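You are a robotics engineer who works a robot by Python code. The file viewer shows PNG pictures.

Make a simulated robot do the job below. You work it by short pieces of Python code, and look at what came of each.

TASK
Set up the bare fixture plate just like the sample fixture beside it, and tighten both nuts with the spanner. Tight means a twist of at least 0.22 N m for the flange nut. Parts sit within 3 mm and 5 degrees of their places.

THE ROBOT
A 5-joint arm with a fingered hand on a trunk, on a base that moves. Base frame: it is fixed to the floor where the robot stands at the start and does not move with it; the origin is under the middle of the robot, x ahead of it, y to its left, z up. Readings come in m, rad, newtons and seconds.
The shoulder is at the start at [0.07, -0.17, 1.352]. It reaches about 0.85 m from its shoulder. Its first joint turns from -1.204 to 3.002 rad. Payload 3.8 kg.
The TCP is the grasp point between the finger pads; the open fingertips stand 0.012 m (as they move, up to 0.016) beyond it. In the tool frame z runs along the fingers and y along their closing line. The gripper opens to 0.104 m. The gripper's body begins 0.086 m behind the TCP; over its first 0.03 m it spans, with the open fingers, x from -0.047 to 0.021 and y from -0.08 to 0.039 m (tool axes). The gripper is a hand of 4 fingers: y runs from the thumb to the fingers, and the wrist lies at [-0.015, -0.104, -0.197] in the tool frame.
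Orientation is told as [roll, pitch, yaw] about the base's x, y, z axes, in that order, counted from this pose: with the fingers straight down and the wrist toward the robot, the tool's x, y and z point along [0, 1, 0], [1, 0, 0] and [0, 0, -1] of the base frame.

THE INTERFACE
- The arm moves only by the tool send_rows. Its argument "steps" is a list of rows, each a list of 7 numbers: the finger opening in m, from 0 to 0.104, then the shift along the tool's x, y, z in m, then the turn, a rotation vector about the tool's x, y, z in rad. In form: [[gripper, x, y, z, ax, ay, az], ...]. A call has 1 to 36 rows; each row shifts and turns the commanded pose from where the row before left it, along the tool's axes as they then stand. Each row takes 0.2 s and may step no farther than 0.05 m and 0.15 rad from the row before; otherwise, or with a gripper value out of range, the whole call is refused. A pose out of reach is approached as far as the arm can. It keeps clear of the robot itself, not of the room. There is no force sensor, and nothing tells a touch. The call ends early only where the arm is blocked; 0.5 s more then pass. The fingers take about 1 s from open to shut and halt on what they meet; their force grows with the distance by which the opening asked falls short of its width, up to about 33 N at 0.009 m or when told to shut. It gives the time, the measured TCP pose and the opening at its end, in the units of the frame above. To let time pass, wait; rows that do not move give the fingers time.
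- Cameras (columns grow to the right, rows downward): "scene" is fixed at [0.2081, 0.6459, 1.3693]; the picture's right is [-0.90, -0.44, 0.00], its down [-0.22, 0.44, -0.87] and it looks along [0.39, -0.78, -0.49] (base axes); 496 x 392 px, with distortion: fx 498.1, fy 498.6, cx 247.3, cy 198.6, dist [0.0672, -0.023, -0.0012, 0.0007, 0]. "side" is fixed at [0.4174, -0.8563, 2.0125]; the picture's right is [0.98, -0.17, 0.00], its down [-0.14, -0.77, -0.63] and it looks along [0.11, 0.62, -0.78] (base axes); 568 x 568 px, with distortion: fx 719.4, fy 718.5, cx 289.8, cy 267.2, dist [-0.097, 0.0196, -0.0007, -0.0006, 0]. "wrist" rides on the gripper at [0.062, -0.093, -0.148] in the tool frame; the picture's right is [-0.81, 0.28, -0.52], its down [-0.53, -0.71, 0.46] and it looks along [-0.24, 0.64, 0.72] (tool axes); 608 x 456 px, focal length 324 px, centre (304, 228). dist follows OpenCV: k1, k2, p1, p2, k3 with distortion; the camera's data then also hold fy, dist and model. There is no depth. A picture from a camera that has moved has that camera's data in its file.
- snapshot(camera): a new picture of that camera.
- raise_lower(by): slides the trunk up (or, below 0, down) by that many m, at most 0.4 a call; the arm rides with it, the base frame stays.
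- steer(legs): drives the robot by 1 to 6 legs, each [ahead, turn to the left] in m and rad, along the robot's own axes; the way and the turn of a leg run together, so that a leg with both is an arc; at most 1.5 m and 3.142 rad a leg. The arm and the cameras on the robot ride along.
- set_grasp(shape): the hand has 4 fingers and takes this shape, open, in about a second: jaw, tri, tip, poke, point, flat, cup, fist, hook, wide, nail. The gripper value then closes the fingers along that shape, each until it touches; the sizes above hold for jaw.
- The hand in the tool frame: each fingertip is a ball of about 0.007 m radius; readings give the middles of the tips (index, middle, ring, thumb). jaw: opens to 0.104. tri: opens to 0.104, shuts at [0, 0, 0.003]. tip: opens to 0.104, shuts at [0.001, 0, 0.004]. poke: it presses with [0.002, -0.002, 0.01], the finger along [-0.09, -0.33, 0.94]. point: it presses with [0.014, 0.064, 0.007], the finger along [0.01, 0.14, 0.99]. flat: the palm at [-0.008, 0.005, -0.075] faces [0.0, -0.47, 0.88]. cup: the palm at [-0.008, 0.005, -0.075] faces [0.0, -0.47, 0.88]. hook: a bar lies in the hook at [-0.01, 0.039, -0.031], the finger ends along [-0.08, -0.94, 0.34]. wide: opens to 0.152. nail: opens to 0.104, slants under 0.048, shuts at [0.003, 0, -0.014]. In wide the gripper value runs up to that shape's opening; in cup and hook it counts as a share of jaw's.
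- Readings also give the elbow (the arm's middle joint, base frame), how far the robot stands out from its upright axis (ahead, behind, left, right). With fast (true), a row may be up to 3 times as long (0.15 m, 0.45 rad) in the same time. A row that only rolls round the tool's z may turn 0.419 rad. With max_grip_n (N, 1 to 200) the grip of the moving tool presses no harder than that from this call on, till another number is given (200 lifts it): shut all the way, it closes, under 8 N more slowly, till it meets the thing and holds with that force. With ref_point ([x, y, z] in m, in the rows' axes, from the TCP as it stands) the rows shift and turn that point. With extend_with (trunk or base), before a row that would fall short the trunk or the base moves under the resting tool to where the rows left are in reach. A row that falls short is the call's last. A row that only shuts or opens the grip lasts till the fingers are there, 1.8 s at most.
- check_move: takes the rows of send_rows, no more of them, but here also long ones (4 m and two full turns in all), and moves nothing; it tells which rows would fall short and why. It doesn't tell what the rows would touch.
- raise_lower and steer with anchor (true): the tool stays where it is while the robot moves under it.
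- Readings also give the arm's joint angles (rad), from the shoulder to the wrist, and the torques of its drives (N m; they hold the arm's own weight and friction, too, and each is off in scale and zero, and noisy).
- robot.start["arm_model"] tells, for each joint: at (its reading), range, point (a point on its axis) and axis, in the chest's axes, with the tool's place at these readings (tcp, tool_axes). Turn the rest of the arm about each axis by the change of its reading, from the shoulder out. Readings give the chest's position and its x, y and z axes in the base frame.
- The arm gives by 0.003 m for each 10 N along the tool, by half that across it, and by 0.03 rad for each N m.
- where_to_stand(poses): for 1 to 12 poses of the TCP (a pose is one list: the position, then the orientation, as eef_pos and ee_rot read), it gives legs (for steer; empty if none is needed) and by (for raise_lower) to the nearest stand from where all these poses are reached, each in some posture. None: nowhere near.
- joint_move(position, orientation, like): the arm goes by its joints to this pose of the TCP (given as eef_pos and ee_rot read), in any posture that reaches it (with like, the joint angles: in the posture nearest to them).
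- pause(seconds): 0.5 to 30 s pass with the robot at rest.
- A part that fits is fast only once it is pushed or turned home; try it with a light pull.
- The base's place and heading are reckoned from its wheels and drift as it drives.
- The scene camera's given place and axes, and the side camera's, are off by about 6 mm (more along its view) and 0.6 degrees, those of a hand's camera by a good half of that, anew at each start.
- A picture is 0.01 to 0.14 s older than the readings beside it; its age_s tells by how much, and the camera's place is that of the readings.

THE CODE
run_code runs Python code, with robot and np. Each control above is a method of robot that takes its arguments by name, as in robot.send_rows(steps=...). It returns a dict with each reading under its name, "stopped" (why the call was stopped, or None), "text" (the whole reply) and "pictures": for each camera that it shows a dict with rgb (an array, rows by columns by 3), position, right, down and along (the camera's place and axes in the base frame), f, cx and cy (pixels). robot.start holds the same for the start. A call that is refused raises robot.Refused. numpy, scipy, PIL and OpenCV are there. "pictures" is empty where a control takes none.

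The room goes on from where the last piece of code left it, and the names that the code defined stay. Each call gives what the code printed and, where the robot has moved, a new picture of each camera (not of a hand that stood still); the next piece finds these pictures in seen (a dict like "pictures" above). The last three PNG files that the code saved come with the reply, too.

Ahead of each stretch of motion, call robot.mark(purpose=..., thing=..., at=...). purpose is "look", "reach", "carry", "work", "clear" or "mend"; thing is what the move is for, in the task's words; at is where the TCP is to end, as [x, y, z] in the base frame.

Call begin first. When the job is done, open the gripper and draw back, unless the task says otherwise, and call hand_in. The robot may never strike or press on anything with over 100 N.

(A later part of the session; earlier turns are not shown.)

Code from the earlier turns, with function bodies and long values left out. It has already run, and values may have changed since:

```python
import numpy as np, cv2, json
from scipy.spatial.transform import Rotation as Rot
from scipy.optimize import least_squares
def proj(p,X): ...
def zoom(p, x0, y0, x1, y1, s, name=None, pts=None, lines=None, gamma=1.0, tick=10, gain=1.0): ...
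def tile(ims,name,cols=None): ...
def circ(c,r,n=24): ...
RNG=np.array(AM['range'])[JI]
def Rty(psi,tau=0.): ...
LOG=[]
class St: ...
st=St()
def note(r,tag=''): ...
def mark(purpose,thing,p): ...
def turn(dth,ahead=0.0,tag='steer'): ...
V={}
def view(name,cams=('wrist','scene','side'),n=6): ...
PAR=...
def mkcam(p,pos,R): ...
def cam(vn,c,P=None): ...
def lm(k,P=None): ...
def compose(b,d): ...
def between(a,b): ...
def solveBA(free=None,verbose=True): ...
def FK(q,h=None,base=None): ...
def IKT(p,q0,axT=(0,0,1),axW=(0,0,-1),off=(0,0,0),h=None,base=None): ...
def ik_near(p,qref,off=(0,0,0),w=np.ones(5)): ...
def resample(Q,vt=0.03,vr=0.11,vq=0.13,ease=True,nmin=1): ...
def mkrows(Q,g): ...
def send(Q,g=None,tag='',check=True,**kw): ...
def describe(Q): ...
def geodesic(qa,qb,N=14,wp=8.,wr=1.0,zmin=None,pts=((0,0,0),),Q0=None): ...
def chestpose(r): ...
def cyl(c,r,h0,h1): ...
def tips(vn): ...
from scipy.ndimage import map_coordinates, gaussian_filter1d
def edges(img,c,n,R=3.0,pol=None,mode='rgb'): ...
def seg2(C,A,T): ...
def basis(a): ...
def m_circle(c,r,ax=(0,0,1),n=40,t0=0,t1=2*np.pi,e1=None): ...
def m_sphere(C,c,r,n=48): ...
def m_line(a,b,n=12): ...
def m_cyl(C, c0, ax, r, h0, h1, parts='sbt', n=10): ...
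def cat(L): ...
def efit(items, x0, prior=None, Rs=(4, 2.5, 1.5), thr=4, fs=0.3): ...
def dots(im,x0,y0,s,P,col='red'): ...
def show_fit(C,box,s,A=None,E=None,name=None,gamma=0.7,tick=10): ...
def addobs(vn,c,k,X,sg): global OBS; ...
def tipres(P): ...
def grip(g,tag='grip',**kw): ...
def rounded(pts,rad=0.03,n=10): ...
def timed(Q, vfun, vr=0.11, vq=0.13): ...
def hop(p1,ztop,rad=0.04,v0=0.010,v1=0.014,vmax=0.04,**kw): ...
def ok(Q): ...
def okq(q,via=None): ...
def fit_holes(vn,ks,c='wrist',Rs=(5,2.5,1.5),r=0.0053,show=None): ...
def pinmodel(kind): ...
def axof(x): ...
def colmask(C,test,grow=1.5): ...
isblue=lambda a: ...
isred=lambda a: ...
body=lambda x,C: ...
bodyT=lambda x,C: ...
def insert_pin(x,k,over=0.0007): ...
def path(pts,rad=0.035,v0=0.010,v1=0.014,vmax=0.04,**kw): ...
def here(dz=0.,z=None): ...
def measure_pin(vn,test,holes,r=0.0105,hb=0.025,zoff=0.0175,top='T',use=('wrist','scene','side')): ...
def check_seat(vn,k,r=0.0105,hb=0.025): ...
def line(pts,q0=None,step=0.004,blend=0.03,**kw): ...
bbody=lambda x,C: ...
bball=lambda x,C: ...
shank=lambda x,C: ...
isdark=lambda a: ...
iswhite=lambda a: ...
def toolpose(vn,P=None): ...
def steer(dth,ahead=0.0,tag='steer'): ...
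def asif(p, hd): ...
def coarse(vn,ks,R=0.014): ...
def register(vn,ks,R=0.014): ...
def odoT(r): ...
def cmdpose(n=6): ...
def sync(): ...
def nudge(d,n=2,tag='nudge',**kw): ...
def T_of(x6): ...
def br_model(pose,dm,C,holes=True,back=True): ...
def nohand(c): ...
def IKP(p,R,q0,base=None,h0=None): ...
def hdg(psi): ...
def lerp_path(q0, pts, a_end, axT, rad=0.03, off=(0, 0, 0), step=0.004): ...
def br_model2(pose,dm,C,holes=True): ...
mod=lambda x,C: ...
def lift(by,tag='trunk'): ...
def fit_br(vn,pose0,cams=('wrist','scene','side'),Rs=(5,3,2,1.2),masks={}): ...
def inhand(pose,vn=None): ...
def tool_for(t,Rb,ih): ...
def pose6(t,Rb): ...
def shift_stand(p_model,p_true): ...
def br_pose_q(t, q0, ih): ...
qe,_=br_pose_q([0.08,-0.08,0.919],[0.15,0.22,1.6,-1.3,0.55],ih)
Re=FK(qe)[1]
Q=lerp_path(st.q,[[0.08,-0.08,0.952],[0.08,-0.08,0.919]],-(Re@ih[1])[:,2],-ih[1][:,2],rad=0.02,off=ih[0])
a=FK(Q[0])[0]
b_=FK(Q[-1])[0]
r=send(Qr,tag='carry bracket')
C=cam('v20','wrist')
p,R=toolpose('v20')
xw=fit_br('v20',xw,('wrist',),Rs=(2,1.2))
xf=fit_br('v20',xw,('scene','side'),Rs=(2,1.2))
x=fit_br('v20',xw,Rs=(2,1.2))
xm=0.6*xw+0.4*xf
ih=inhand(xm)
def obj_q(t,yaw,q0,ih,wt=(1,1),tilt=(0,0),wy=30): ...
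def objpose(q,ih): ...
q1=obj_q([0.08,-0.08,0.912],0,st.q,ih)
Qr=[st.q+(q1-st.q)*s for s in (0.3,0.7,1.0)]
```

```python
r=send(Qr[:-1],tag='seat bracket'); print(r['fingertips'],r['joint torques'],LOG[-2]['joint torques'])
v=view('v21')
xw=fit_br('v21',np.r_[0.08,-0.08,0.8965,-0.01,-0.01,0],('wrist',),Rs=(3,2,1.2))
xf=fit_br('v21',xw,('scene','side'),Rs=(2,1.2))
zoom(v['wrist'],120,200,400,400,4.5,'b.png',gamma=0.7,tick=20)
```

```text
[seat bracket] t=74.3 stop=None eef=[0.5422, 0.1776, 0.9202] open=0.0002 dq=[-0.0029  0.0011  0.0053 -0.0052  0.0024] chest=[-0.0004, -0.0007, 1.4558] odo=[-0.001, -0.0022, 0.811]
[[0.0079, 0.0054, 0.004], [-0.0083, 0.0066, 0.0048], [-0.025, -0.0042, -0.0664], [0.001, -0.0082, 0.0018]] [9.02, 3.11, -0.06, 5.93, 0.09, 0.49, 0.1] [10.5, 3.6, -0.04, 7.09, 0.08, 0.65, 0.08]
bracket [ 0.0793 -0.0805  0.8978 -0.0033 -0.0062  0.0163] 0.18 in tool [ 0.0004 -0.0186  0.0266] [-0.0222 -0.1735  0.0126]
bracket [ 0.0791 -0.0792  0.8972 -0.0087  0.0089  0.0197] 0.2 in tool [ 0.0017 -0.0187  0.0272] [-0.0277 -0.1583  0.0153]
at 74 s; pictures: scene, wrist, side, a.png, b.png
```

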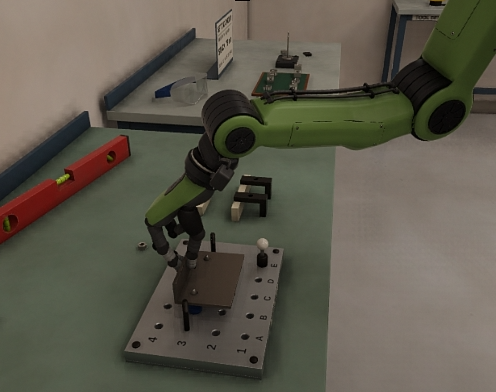

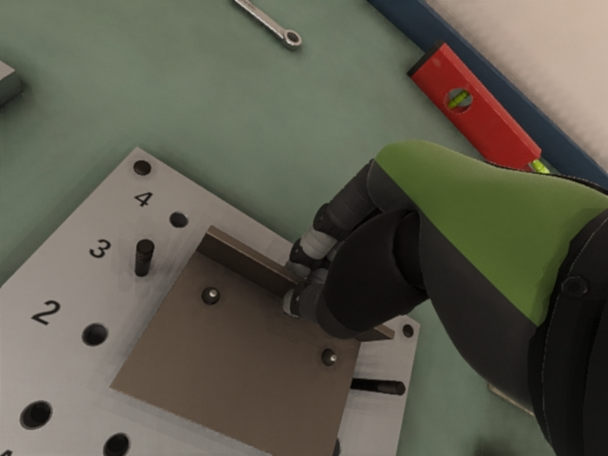

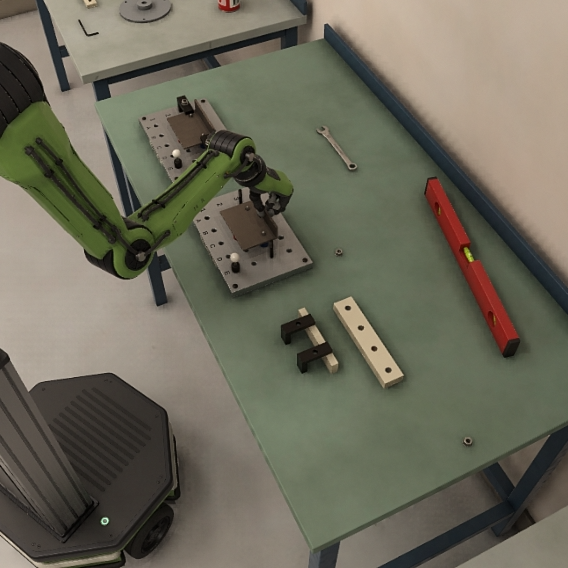

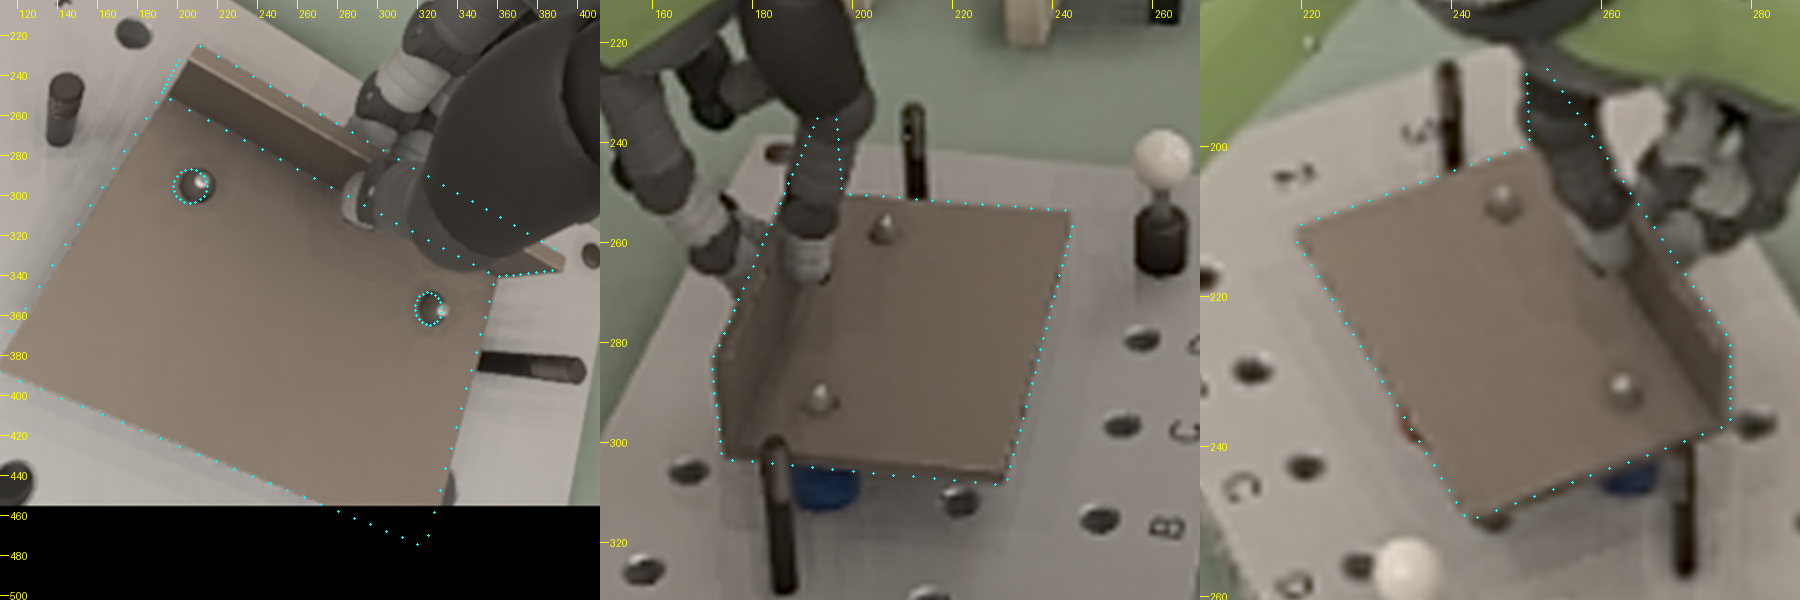

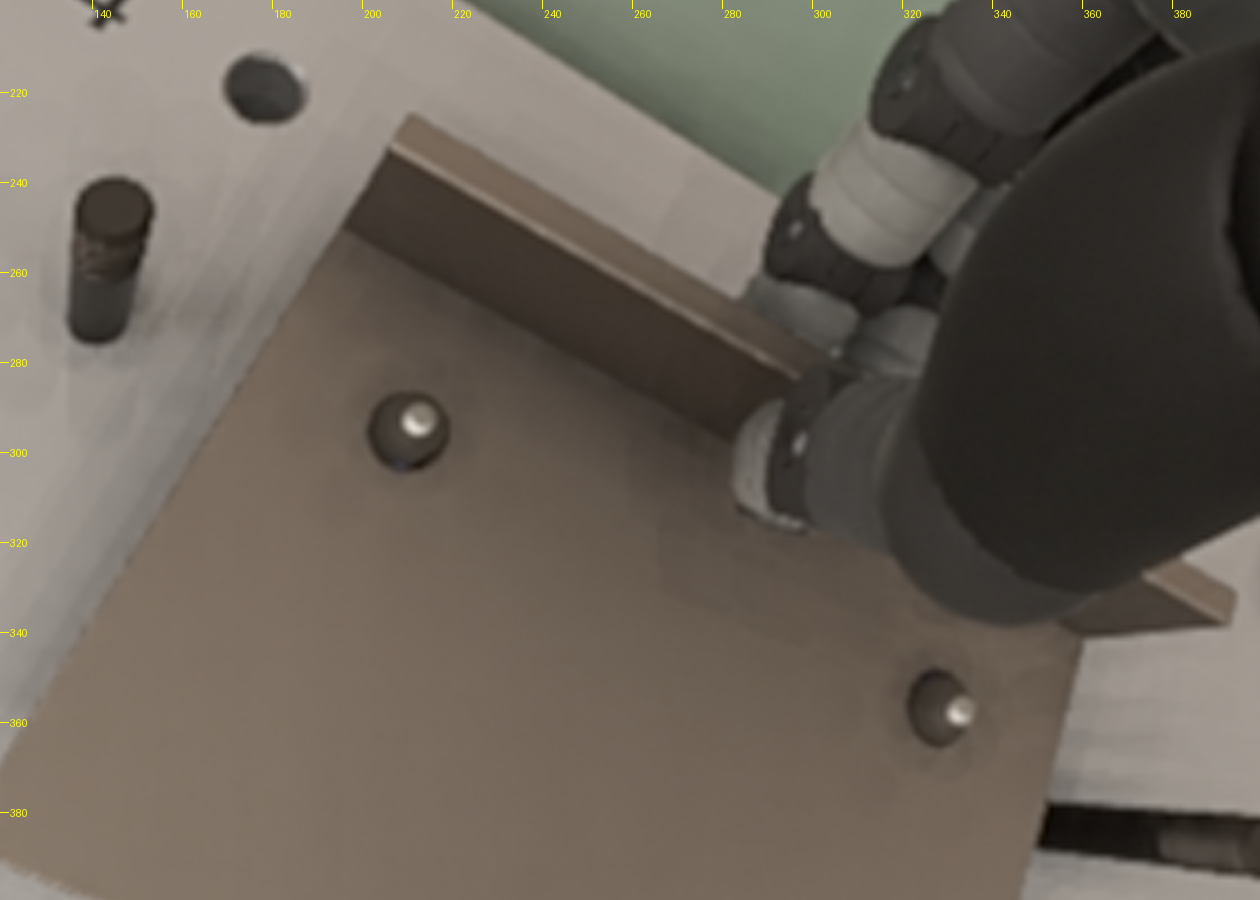

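```python
def cl_model(pose,dm,C,hole=True):
    # origin: hole centre on the top face, x toward the nose
    t,R=T_of(pose); xf,xn,hw,th,fw,hh,rh=dm; c=R.T@(C['position']-t); L=[]
    ln=lambda a,b,n=10:L.append(m_line(a,b,n))
    sy=1 if c[1]>hw else (-1 if c[1]<-hw else 0); sx=-1 if c[0]<xf else (1 if c[0]>xn else 0)
    for s in (1,-1):
        if s==sy: ln([xf+fw,s*hw,-th],[xn,s*hw,-th],14); ln([xf,s*hw,-hh],[xf+fw,s*hw,-hh],4)
        else: ln([xf,s*hw,0],[xn,s*hw,0],18)
    if sx==-1: ln([xf,-hw,-hh],[xf,hw,-hh],6)
    else: ln([xf,-hw,0],[xf,hw,0],6)
    if sx==1: ln([xn,-hw,-th],[xn,hw,-th],6)
    else: ln([xn,-hw,0],[xn,hw,0],6)
    if sy!=0:
        s=-sy if sx==-1 else sy; ln([xf,s*hw,0],[xf,s*hw,-hh],10)
        s=-sy if sx==1 else sy; ln([xn,s*hw,0],[xn,s*hw,-th],3)
        if c[0]<xf+fw: ln([xf+fw,sy*hw,-th],[xf+fw,sy*hw,-hh],8)
    if hole: L.append(m_circle([0,0,0],rh,n=16))
    A,T=cat(L); return t+A@R.T,T@R.T
x0=np.r_[0.05,-0.345,0.05,-0.415,0.891,0,0,-0.032,0.032,0.01,0.01,0.013,0.04,0.0052]
m1=lambda x,C:cl_model([x[0],x[1],x[4],0,0,x[5]],x[7:],C); m2=lambda x,C:cl_model([x[2],x[3],x[4],0,0,x[6]],x[7:],C)
it=[(cam(a,c),m,nohand if c=='wrist' else None) for a,c in [('v0','side'),('v0','scene'),('v1','wrist'),('v10','wrist'),('v13','wrist')] for m in (m1,m2)]
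x=efit(it,x0,[.002]*5+[.03]*2+[.002]*7,Rs=(2.5,1.5,1.2)); print(x,efit.res)
CLD=x[7:].copy(); CL1=np.r_[x[0],x[1],x[4],0,0,x[5]]; CL2=np.r_[x[2],x[3],x[4],0,0,x[6]]
ims=[]
for a,c,box,s in [('v1','wrist',(0,280,150,430),4),('v0','scene',(222,165,282,225),10),('v0','side',(275,310,340,375),9)]:
    C=cam(a,c); ims.append(show_fit(C,box,s,np.r_[m1(x,C)[0],m2(x,C)[0]],gamma=0.5))
tile(ims,'a.png')
for tau in [0,3,6,9]:
    print(tau,IKP([0.038,-0.345,0.8895],Rty(-np.pi/2,np.radians(tau)),[-0.1,0.56,1.51,-1.73,2.06]),IKP([0.08,-0.172,0.9085],Rty(0,np.radians(tau)),[-0.1,.35,1.6,-1.0,.6]))
```

```text
[ 0.0501 -0.345   0.0502 -0.4148  0.8904  0.0074  0.0049 -0.0316  0.0311  0.0106  0.0095  0.0113  0.0395  0.0044] 0.12488240678208357
0 (array([-0.0839,  0.5697,  1.5558, -1.783 ,  2.0373]), np.float64(1.4258943308535728)) (array([-0.1297,  0.3847,  1.6364, -0.9621,  0.6668]), np.float64(1.4681708928401926))
3 (array([-0.0466,  0.5565,  1.4939, -1.7905,  1.9899]), np.float64(1.4328248703465716)) (array([-0.1264,  0.4254,  1.8252, -1.1796,  0.6593]), np.float64(1.4133744317600774))
6 (array([-0.0093,  0.5462,  1.4353, -1.8022,  1.9434]), np.float64(1.437648841831231)) (array([-0.0927,  0.4562,  1.9664, -1.3765,  0.6338]), np.float64(1.364147121074931))
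9 (array([ 0.0274,  0.5387,  1.3812, -1.8189,  1.8973]), np.float64(1.4401594739237127)) (array([-0.0308,  0.4792,  2.0824, -1.5718,  0.5906]), np.float64(1.3152126104486213))
at 74 s; pictures: a.png
```

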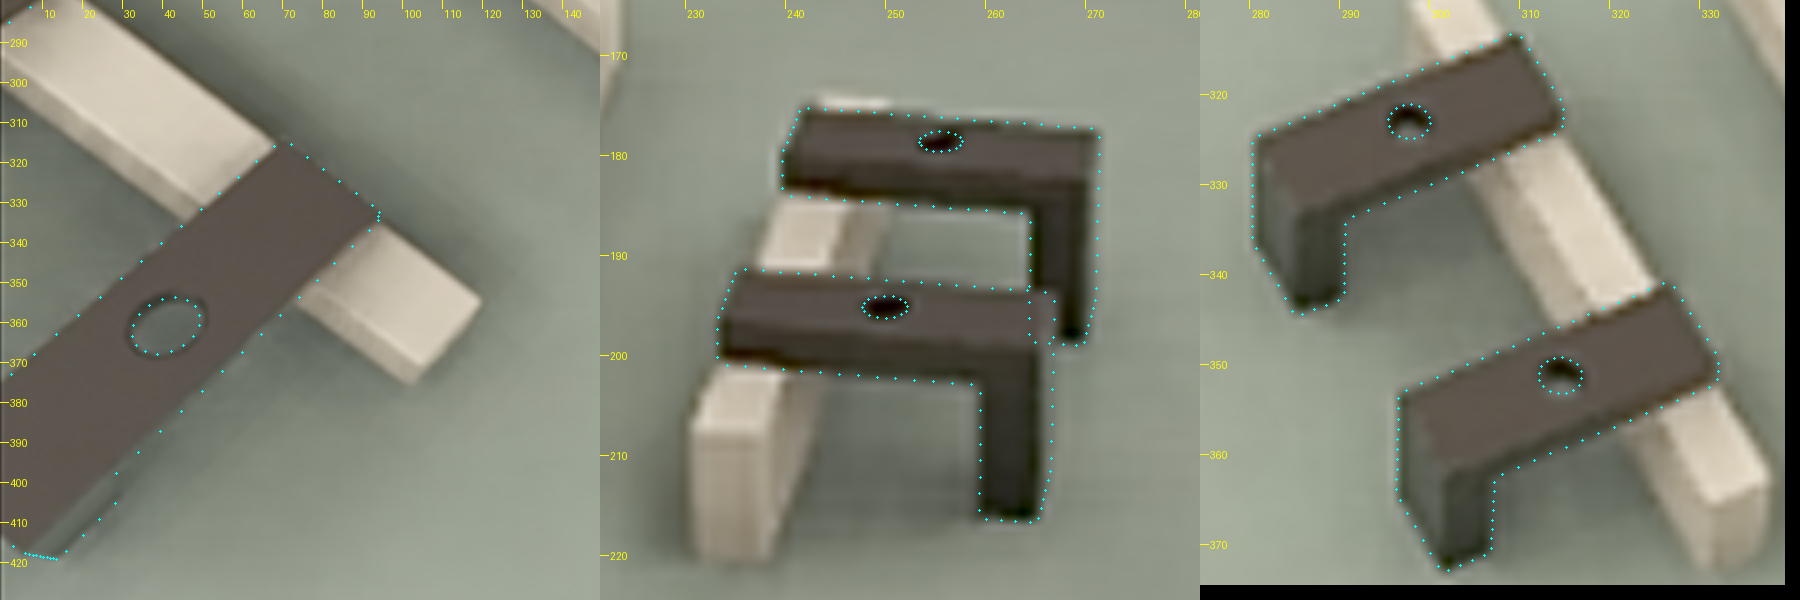

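```python
tau=np.radians(2.0); pg=np.r_[CL1[0]-0.012,CL1[1],0.8904-0.005+0.0035]; Rg=Rty(-np.pi/2+CL1[5],tau)
qg,hg=IKP(pg,Rg,[-0.1,0.56,1.51,-1.73,2.06]); print(qg,hg,st.h-hg)
mark('clear','bracket',here(z=0.955))
grip(0.028,'open')
mark('reach','clamp',pg)
ph=pg+[0,0,st.h-hg]
Q=lerp_path(st.q,[here(z=0.962),np.r_[ph[:2],0.955],ph],Rg[:,2],(0,0,1),rad=0.025); a=FK(Q[0])[0]
Qr=timed(Q,lambda p:min(0.04,0.014+0.3*np.linalg.norm(p-a),0.012+0.3*np.linalg.norm(p-ph))); describe(Qr[::2]); print(Qr[-1]-qg)
r=send(Qr,np.interp(np.arange(len(Qr)),[4,9],[0.028,0.038]),tag='to c1')
v=view('v22'); C=cam('v22','wrist')
show_fit(C,(150,200,400,456),4,np.r_[cl_model(CL1,CLD,C)[0],cl_model(CL2,CLD,C)[0]],name='b.png',tick=20,gamma=0.6)
xf=fit_br('v22',np.r_[0.08,-0.08,0.8962,0,0,0],('scene','side'),Rs=(2,1.2))
```

```text
[-0.0617  0.5623  1.5199 -1.787   2.0007] 1.429244328299656 0.026455671700343908
[open] t=76.3 stop=None eef=[0.5424, 0.178, 0.9183] open=0.0295 dq=[-0.0009 -0.0009 -0.0017 -0.0002  0.0024] chest=[-0.0004, -0.001, 1.4553] odo=[-0.001, -0.0022, 0.811]
[[0.0087, 0.0215, 0.0041], [-0.0088, 0.0209, 0.0024], [-0.0254, -0.0076, -0.0561], [-0.0004, -0.0222, 0.0033]]
Traceback (most recent call last):
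  File "code56", line 8, in <module>
    Q=lerp_path(st.q,[here(z=0.962),np.r_[ph[:2],0.955],ph],Rg[:,2],(0,0,1),rad=0.025); a=FK(Q[0])[0]
  File "code44", line 9, in lerp_path
    return line(P,q0,step=step,blend=10,axT=axT,axW=a_end,off=off)
  File "code34", line 10, in line
    b=min(1,(run+d*s)/min(blend,tot)); a=a0+(a1-a0)*b; q=IKT(p+(p1-p)*s,q,axW=a/np.linalg.norm(a),**kw); Q.append(q)
                                                         ~~~^^^^^^^^^^^^^^^^^^^^^^^^^^^^^^^^^^^^^^^^^^^
  File "code20", line 5, in IKT
    assert e<2e-5,('ik',e,q); return q-PAR['qoff']
           ^^^^^^
AssertionError: ('ik', np.float64(0.0031058610644575787), array([-0.0481,  0.5765,  1.6654, -1.9091,  1.9047]))
at 76 s; pictures: scene, wrist, side
```

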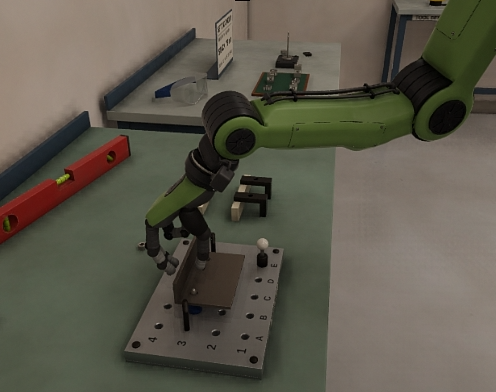

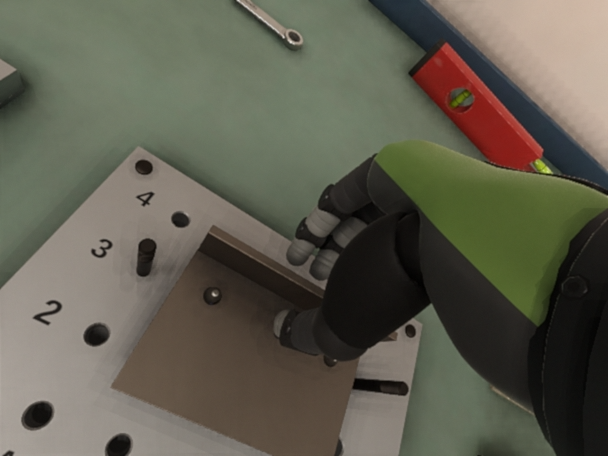

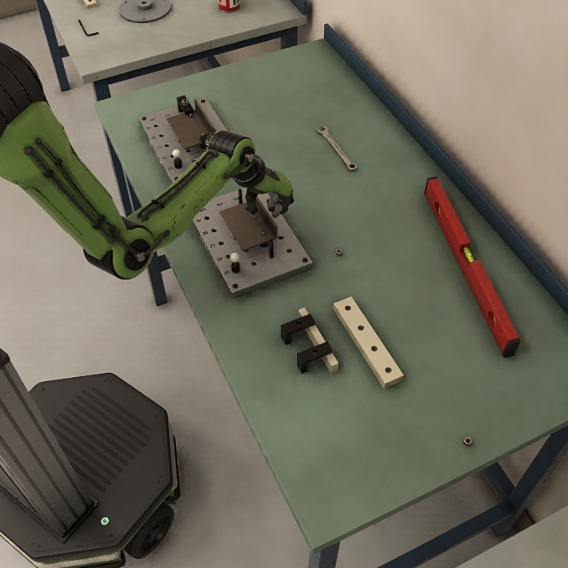

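```python
def densify(Q,d=0.004):
    Q=np.array(Q); P=np.array([FK(q)[0] for q in Q]); c=np.r_[0,np.cumsum(np.maximum(np.linalg.norm(np.diff(P,axis=0),axis=1),0.15*np.abs(np.diff(Q,axis=0)).max(1))+1e-9)]
    s=np.linspace(0,c[-1],max(8,int(c[-1]/d))); return np.array([np.interp(s,c,Q[:,j]) for j in range(5)]).T
def smooth(Q,w=0.008):
    Q=densify(Q,0.002); k=int(4*w/0.002); k=min(k,len(Q)-1); E=np.vstack([2*Q[0]-Q[k:0:-1],Q,2*Q[-1]-Q[-2:-k-2:-1]]); return gaussian_filter1d(E,w/0.002,axis=0,truncate=min(4,k/(w/0.002)))[k:-k]
def vert(q,dz,axT=None,off=(0,0,0)):
    # straight up or down, with the least turn of the hand
    p,R=FK(q); p=p+R@np.array(off,float); Q=[np.array(q)]
    for s in np.linspace(0,1,max(3,int(abs(dz)/0.004)))[1:]: Q.append(near_q(p+[0,0,dz*s],R,Q[-1],off))
    return np.array(Q)
def near_q(p,R,q0,off=(0,0,0),w=(1,1,1)):
    off=np.array(off,float); w=np.array(w,float)
    def f(q): p1,R1=FK(q); return np.r_[(p1+R1@off-p)*1000,w*Rot.from_matrix(R1@R.T).as_rotvec(),0.02*(q-q0)]
    return least_squares(f,np.clip(q0,RNG[:,0]+.011,RNG[:,1]-.011),bounds=(RNG[:,0]+.01,RNG[:,1]-.01),xtol=1e-10,ftol=1e-10).x
def transfer(qb,up,down,zmin=None,pts=((0,0,0),),v0=0.012,v1=0.01,vmax=0.04,vr=0.12,**kw):
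    A=vert(st.q,up) if up else np.array([st.q]); B=vert(qb,down)[::-1] if down else np.array([qb])
    G=geodesic(A[-1],B[0],N=10,zmin=zmin,pts=pts,**kw); Q=smooth(np.vstack([A,G[1:-1],B])); Q[0]=st.q; Q[-1]=qb
    a=FK(Q[0])[0]; b=FK(Q[-1])[0]
    return timed(Q,lambda p:min(vmax,v0+0.3*np.linalg.norm(p-a),v1+0.3*np.linalg.norm(p-b)),vr=vr)
Qr=transfer(qg,0.045,0.02,zmin=lambda s:0.955-0.03*max(0,s-0.6)/0.4); describe(Qr)
print(ok(Qr))
```

```text
[ 0.15  0.22  1.55 -1.26  0.53] [ 0.103 -0.08   0.927] yaw 0 tilt 9.5
[ 0.15  0.23  1.6  -1.32  0.53] [ 0.103 -0.08   0.944] yaw 0 tilt 9.3
[ 0.15  0.25  1.67 -1.41  0.56] [ 0.102 -0.087  0.964] yaw -2 tilt 9.5
[ 0.13  0.28  1.69 -1.45  0.68] [ 0.098 -0.108  0.963] yaw -9 tilt 10.7
[ 0.11  0.32  1.7  -1.5   0.8 ] [ 0.094 -0.13   0.962] yaw -16 tilt 11.6
[ 0.09  0.35  1.71 -1.54  0.92] [ 0.09  -0.151  0.961] yaw -23 tilt 12.1
[ 0.07  0.39  1.71 -1.58  1.03] [ 0.086 -0.172  0.959] yaw -30 tilt 12.3
[ 0.05  0.42  1.71 -1.62  1.15] [ 0.082 -0.192  0.958] yaw -37 tilt 12.1
[ 0.03  0.45  1.71 -1.66  1.26] [ 0.077 -0.212  0.956] yaw -44 tilt 11.6
[ 0.02  0.47  1.71 -1.7   1.37] [ 0.072 -0.233  0.954] yaw -51 tilt 10.8
[-0.    0.5   1.69 -1.73  1.48] [ 0.067 -0.252  0.952] yaw -58 tilt 9.7
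[-0.02  0.52  1.68 -1.76  1.59] [ 0.061 -0.272  0.948] yaw -65 tilt 8.3
[-0.03  0.54  1.66 -1.79  1.7 ] [ 0.056 -0.292  0.945] yaw -71 tilt 6.7
[-0.05  0.56  1.64 -1.82  1.81] [ 0.05  -0.311  0.941] yaw -78 tilt 4.9
[-0.06  0.57  1.61 -1.84  1.91] [ 0.043 -0.33   0.938] yaw -84 tilt 3.0
[-0.07  0.58  1.57 -1.84  1.99] [ 0.039 -0.343  0.931] yaw -89 tilt 2.1
[-0.06  0.57  1.53 -1.8   2.  ] [ 0.038 -0.345  0.92 ] yaw -90 tilt 2.0
[-0.06  0.56  1.52 -1.79  2.  ] [ 0.038 -0.345  0.915] yaw -90 tilt 2.0
every row is in reach
at 76 s; pictures: scene, wrist, side
```

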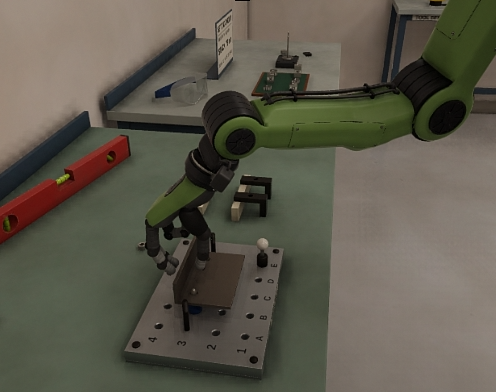

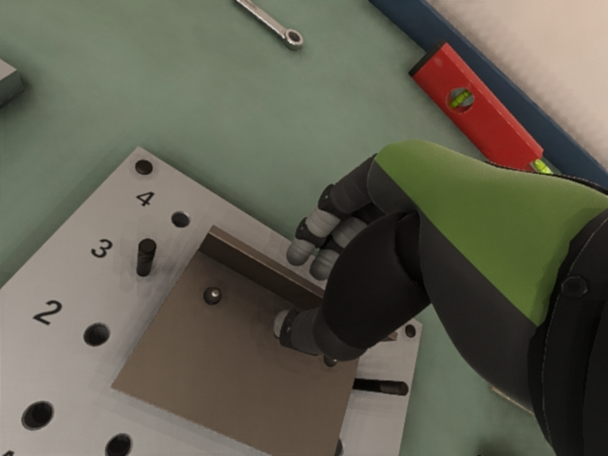

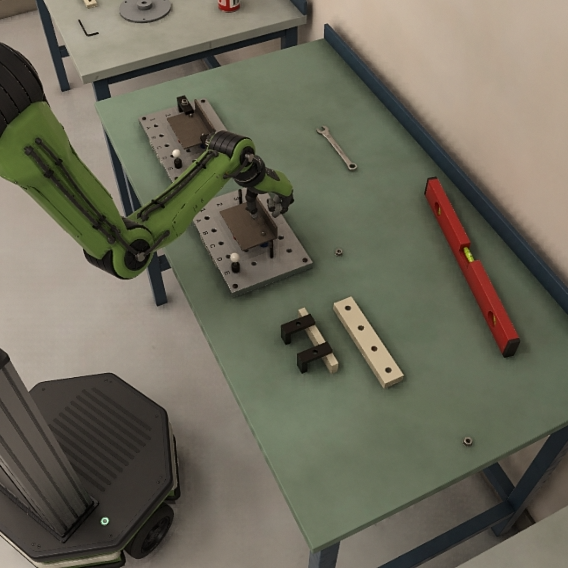

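```python
r=send(Qr,np.interp(np.arange(len(Qr)),[4,9],[0.028,0.038]),tag='to c1')
v=view('v22'); C=cam('v22','wrist'); print(toolpose('v22')[0])
show_fit(C,(150,200,400,456),4,np.r_[cl_model(CL1,CLD,C)[0],cl_model(CL2,CLD,C)[0]],name='b.png',tick=20,gamma=0.6)
xf=fit_br('v22',np.r_[0.08,-0.08,0.8962,0,0,0],('scene','side'),Rs=(2,1.2))
```

```text
[to c1] t=80.3 stop=None eef=[0.5594, -0.094, 0.9138] open=0.0388 dq=[-0.0013 -0.0003  0.0021  0.002  -0.0007] chest=[-0.0004, -0.0011, 1.4553] odo=[-0.001, -0.0022, 0.811]
[ 0.0382 -0.3444  0.9153]
bracket [ 0.0792 -0.0802  0.8961 -0.0017  0.0072  0.0163] 0.23 in tool [ 0.0443 -0.2638  0.0181] [ 0.0182 -0.0232  1.5768]
at 80 s; pictures: scene, wrist, side, b.png, a.png
```

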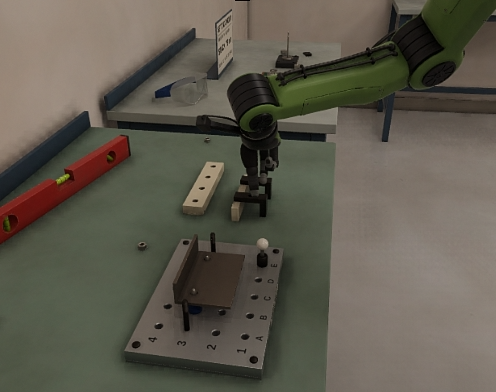

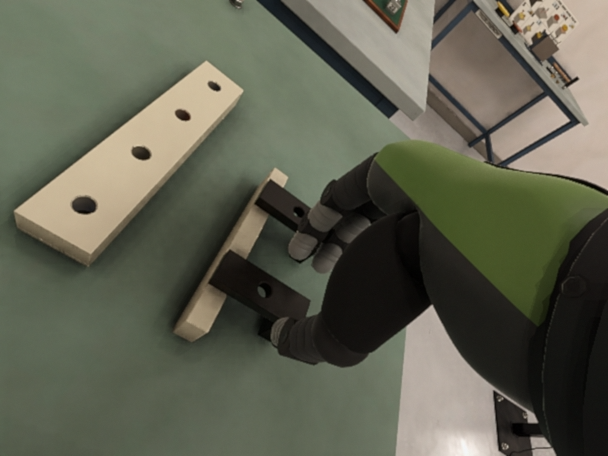

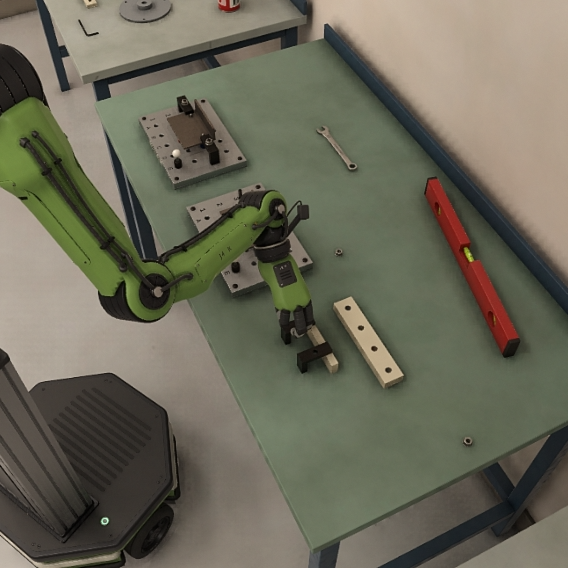

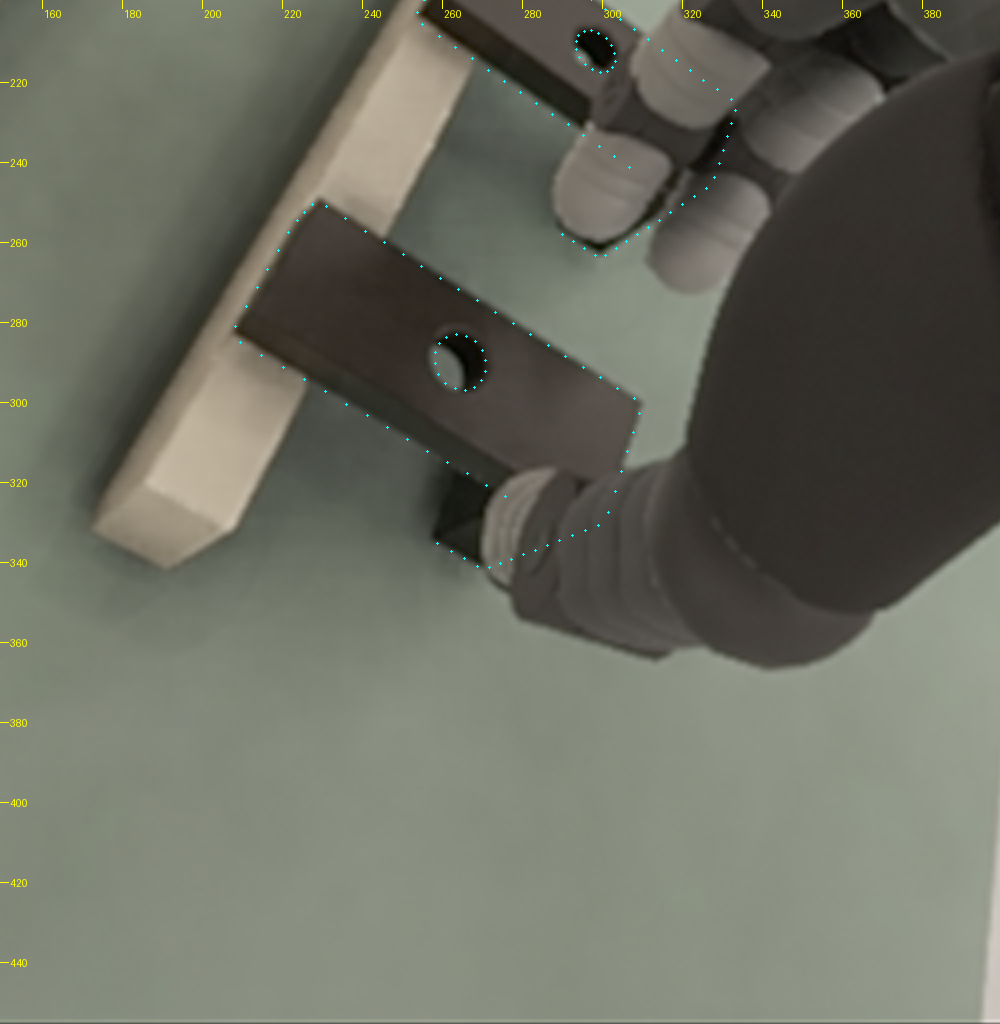

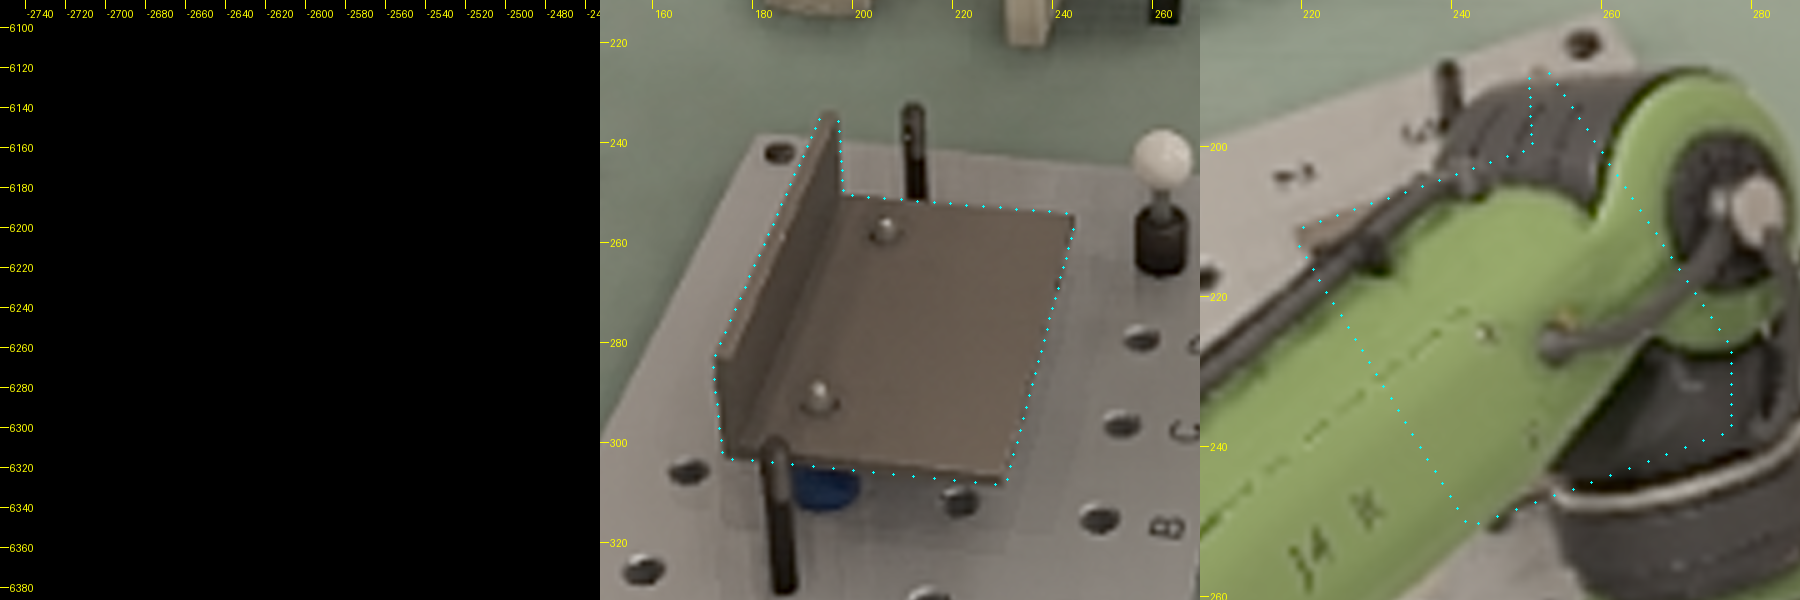

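```python
r=lift(-0.0262)
v=view('v23',('wrist','scene')); print(toolpose('v23')[0],pg)
C=cam('v23','wrist'); show_fit(C,(200,210,380,380),5,cl_model(CL1,CLD,C)[0],name='b.png',tick=20,gamma=0.6)
```

```text
[trunk] t=81.3 stop=None eef=[0.5597, -0.0936, 0.8884] open=0.0388 dq=[-0.0013  0.0017  0.0051 -0.002  -0.0007] chest=[-0.0002, -0.0008, 1.4285] odo=[-0.001, -0.0022, 0.811]
[-0.881, 0.059]
[ 0.0385 -0.3449  0.8894] [ 0.0381 -0.345   0.8889]
at 81 s; pictures: scene, wrist, side, b.png
```

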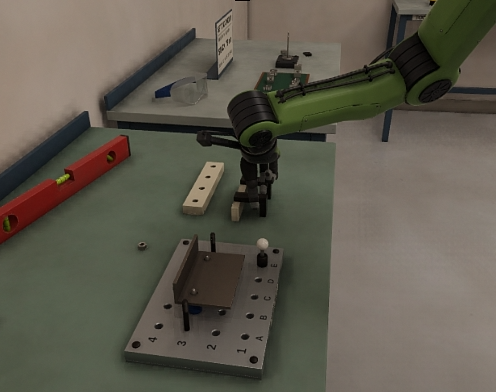

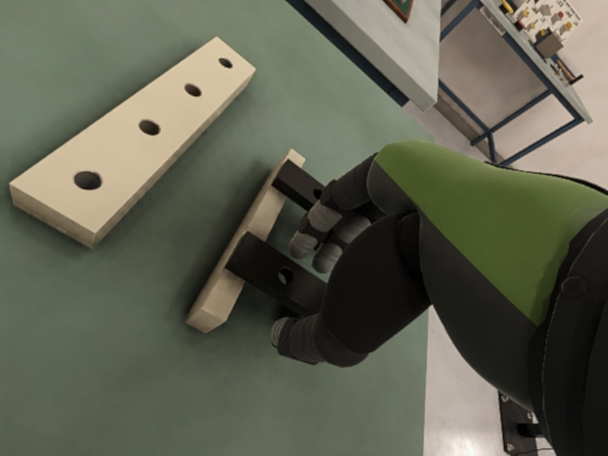

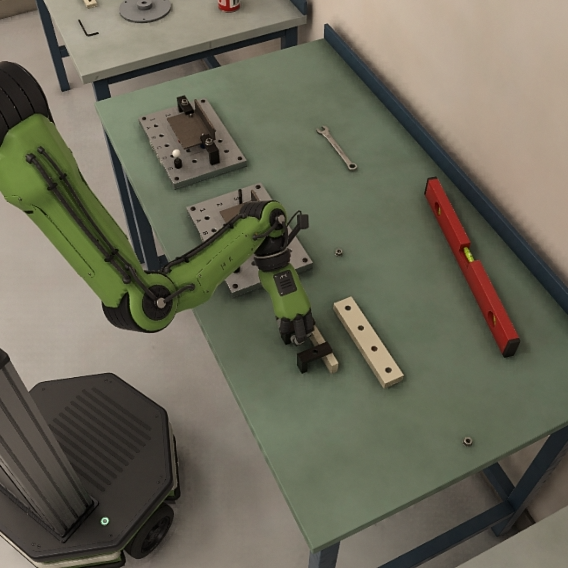

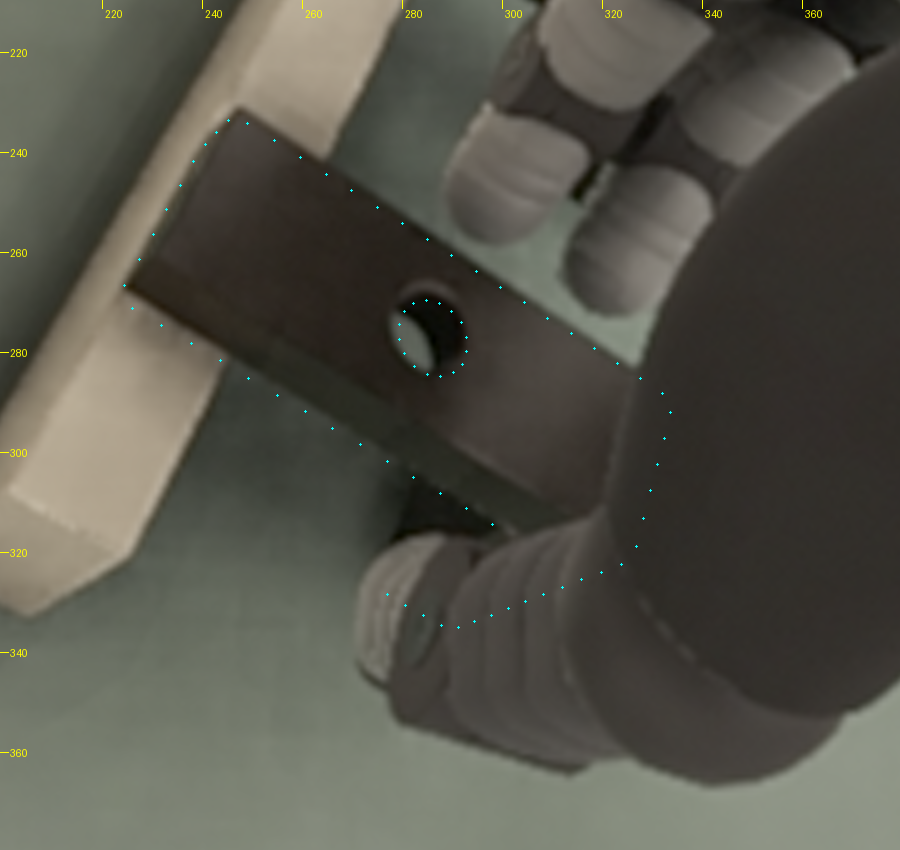

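```python
grip(0.0,max_grip_n=20)
v=view('v24',('wrist',))
def fit_cl(vn,pose0,cams=('wrist','scene','side'),Rs=(3,2,1.2),prior=None,name='a.png'):
    mod=lambda x,C:cl_model(x,CLD,C)
    x=efit([(cam(vn,c),mod,nohand if c=='wrist' else None) for c in cams],pose0,prior or [.002]*3+[.04]*3,Rs=Rs,thr=2.5)
    p,R=toolpose(vn); t,Rb=T_of(x); print('clamp',x,round(efit.res,2),'in tool',R.T@(t-p))
    ims=[]
    for c,hw,s in (('wrist',75,4),('scene',33,9),('side',25,12)):
        if c not in V[vn]: continue
        C=cam(vn,c); u,w_=proj(C,t+Rb@[-0.0,0,-0.012])[0].astype(int); ims.append(show_fit(C,(u-hw,w_-hw,u+hw,w_+hw),s,mod(x,C)[0],tick=20,gamma=.5))
    tile(ims,name); return x
x=fit_cl('v24',CL1,('wrist',),prior=[.001,.001,.0005,.02,.02,.03]); ih=inhand(x)
qe=obj_q([0.08,-0.16,0.938],np.pi/2,np.array([-0.13,0.41,1.8,-1.15,0.66]),ih); print(objpose(qe,ih),objpose(obj_q([0.08,-0.16,0.910],np.pi/2,qe,ih),ih))
Qr=transfer(qe,0.04,0.012,zmin=lambda s:0.927+0.022*min(1,s/0.6),vmax=0.03,vr=0.1,v0=0.008)
for q in Qr: print(objpose(q,ih).round(3),q.round(2))
print(ok(Qr))
```

```text
[grip] t=83.0 stop=None eef=[0.5585, -0.0941, 0.8882] open=0.0184 dq=[ 0.    -0.002 -0.001  0.002  0.   ] chest=[0.0002, -0.0008, 1.4285] odo=[-0.001, -0.0022, 0.811]
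[[0.0089, 0.0137, 0.003], [-0.009, 0.0152, 0.0035], [-0.0252, -0.0064, -0.0598], [-0.0003, -0.0156, 0.0017]]
clamp [ 0.0501 -0.3441  0.8905 -0.0068 -0.0136 -0.0078] 0.08 in tool [ 0.0119  0.0001 -0.0024]
[ 0.08   -0.16    0.938  -0.0203 -0.0184  1.5708] [ 0.08   -0.16    0.91   -0.0043 -0.0039  1.5708]
[ 0.05  -0.344  0.895 -0.011 -0.014 -0.007] [-0.06  0.57  1.54 -1.8   2.  ]
[ 0.05  -0.344  0.906 -0.023 -0.016 -0.006] [-0.07  0.58  1.58 -1.84  2.  ]
[ 0.05  -0.344  0.92  -0.037 -0.017 -0.001] [-0.07  0.59  1.62 -1.89  1.99]
[ 0.053 -0.335  0.931 -0.027 -0.009  0.073] [-0.08  0.6   1.67 -1.9   1.93]
[ 0.056 -0.324  0.933 -0.006  0.002  0.166] [-0.08  0.6   1.7  -1.87  1.85]
[ 0.059 -0.313  0.935  0.011  0.013  0.261] [-0.09  0.6   1.73 -1.84  1.78]
[ 0.062 -0.302  0.937  0.025  0.024  0.356] [-0.09  0.59  1.76 -1.8   1.7 ]
[ 0.065 -0.291  0.939  0.036  0.034  0.452] [-0.1   0.59  1.78 -1.77  1.62]
[ 0.067 -0.28   0.941  0.042  0.043  0.548] [-0.1   0.58  1.8  -1.73  1.54]
[ 0.069 -0.269  0.943  0.046  0.051  0.645] [-0.11  0.58  1.82 -1.69  1.47]
[ 0.071 -0.258  0.945  0.046  0.056  0.741] [-0.11  0.57  1.84 -1.66  1.39]
[ 0.073 -0.247  0.947  0.044  0.059  0.838] [-0.11  0.56  1.85 -1.62  1.31]
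[ 0.075 -0.236  0.949  0.039  0.06   0.935] [-0.11  0.55  1.87 -1.57  1.22]
[ 0.076 -0.224  0.95   0.032  0.058  1.032] [-0.12  0.54  1.88 -1.53  1.14]
[ 0.077 -0.213  0.95   0.024  0.053  1.128] [-0.12  0.53  1.89 -1.48  1.06]
[ 0.078 -0.202  0.951  0.014  0.044  1.224] [-0.12  0.51  1.9  -1.44  0.97]
[ 0.079 -0.19   0.951  0.004  0.031  1.32 ] [-0.12  0.5   1.9  -1.39  0.89]
[ 0.079 -0.179  0.95  -0.008  0.014  1.415] [-0.12  0.48  1.9  -1.34  0.8 ]
[ 0.08  -0.167  0.949 -0.019 -0.007  1.509] [-0.12  0.46  1.9  -1.28  0.71]
[ 0.08  -0.161  0.942 -0.022 -0.019  1.564] [-0.13  0.44  1.88 -1.23  0.65]
[ 0.08  -0.16   0.938 -0.02  -0.018  1.571] [-0.13  0.44  1.87 -1.21  0.64]
every row is in reach
at 83 s; pictures: scene, wrist, side, a.png
```

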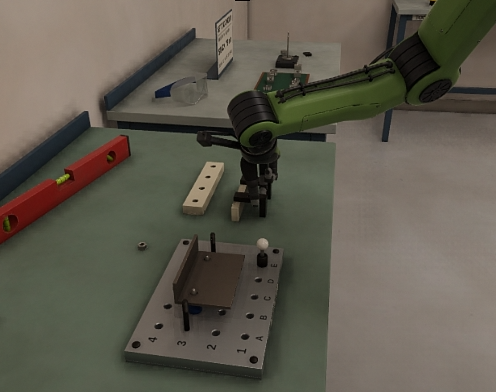

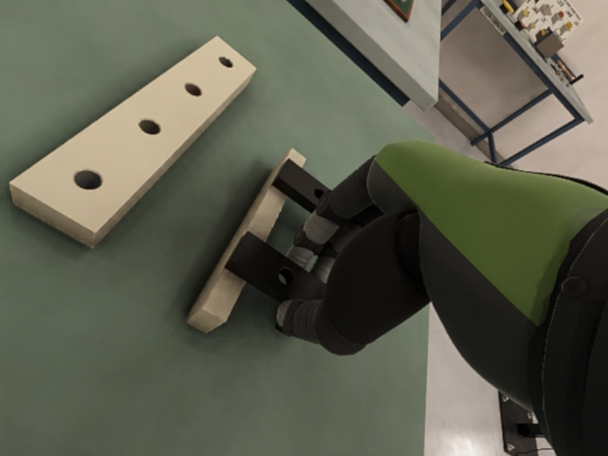

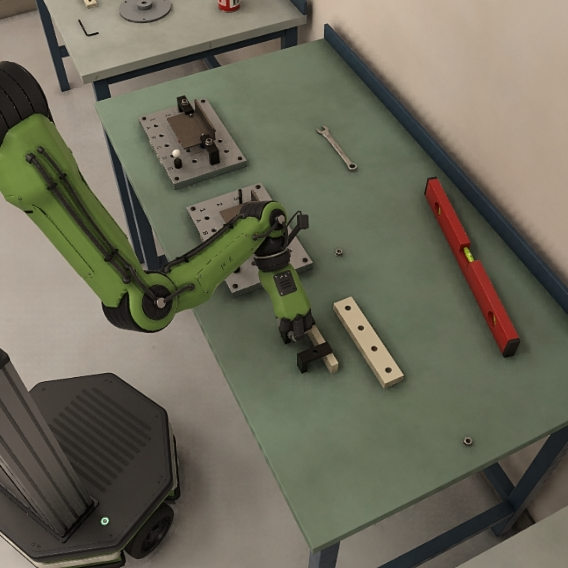

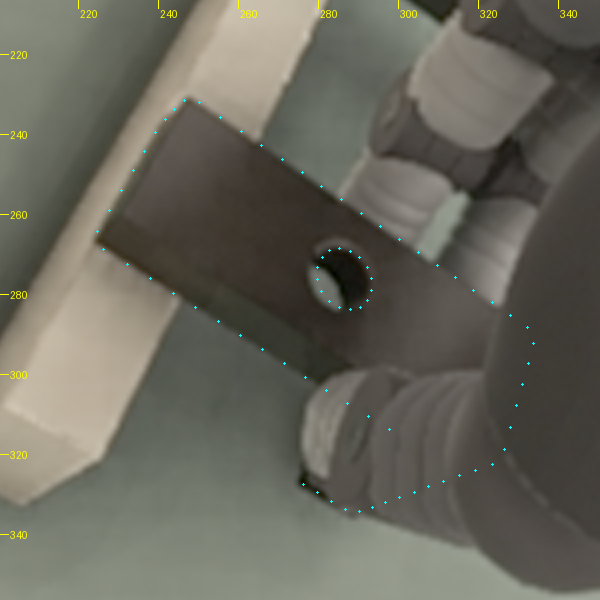

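```python
mark('carry','clamp',[0.08,-0.172,0.908])
r=send(Qr,tag='carry c1'); print(r['fingertips'])
v=view('v25'); print(fit_holes('v25',['A1','B1','C1','D1','A2','A4','B4','E4','E2'])); solveBA()
p,R=toolpose('v25'); x=fit_cl('v25',pose6(p+R@ih[0],R@ih[1]))
zoom(v['wrist'],200,210,360,370,6,'b.png',gamma=0.55,lines=[proj(cam('v25','wrist'),circ([0.08,-0.16,0.9222],0.004))])
```

```text
[carry c1] t=87.7 stop=None eef=[0.5488, 0.0838, 0.937] open=0.0165 dq=[ 0.0003 -0.002   0.0013 -0.0028  0.0042] chest=[-0.0003, -0.0004, 1.428] odo=[-0.001, -0.0022, 0.811]
[[0.0086, 0.0142, 0.0034], [-0.0076, 0.0147, 0.003], [-0.0249, -0.0045, -0.0663], [-0.0008, -0.0172, 0.0019]]
{'C1': (array([-0.32, -0.18]), np.float64(5.63), np.float64(0.16), np.False_), 'D1': (array([-0.27, -0.11]), np.float64(5.59), np.float64(0.25), np.True_), 'A4': (array([-0.64,  0.25]), np.float64(4.95), np.float64(0.27), np.False_), 'B4': (array([13.29, -0.29]), np.float64(17.18), np.float64(0.4), np.False_), 'E4': (array([0., 0.]), np.float64(5.3), np.float64(0.0), np.False_), 'E2': (array([-0.33, -0.14]), np.float64(5.37), np.float64(0.23), np.True_)}
chi2 100.0 526 {('v0', 'side'): 0.43, ('v0', 'scene'): 0.42, ('v0', 'wrist'): 0.43, ('v1', 'wrist'): 0.41, ('v2', 'wrist'): 0.07, ('v4', 'wrist'): 0.57, ('v5', 'wrist'): 0.49, ('v7', 'wrist'): 0.35, ('v8', 'wrist'): 0.42, ('v10', 'wrist'): 0.33, ('v11', 'wrist'): 0.7, ('v13', 'wrist'): 0.5, ('v14', 'wrist'): 0.19, ('v20', 'wrist'): 0.66, ('v25', 'wrist'): 0.1}
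mount [-0.0005  0.0004 -0.      0.0014  0.0002  0.0002] qoff [-0.0005 -0.0001  0.0009 -0.0004 -0.    ] hoff [0.0001] zp [0.87] stand [-0.4674 -0.09    0.5091]
clamp [ 0.0792 -0.1583  0.9391 -0.0426  0.0013  1.6122] 0.23 in tool [ 0.0122 -0.0012 -0.0026]
at 88 s; pictures: scene, wrist, side, a.png, b.png
```

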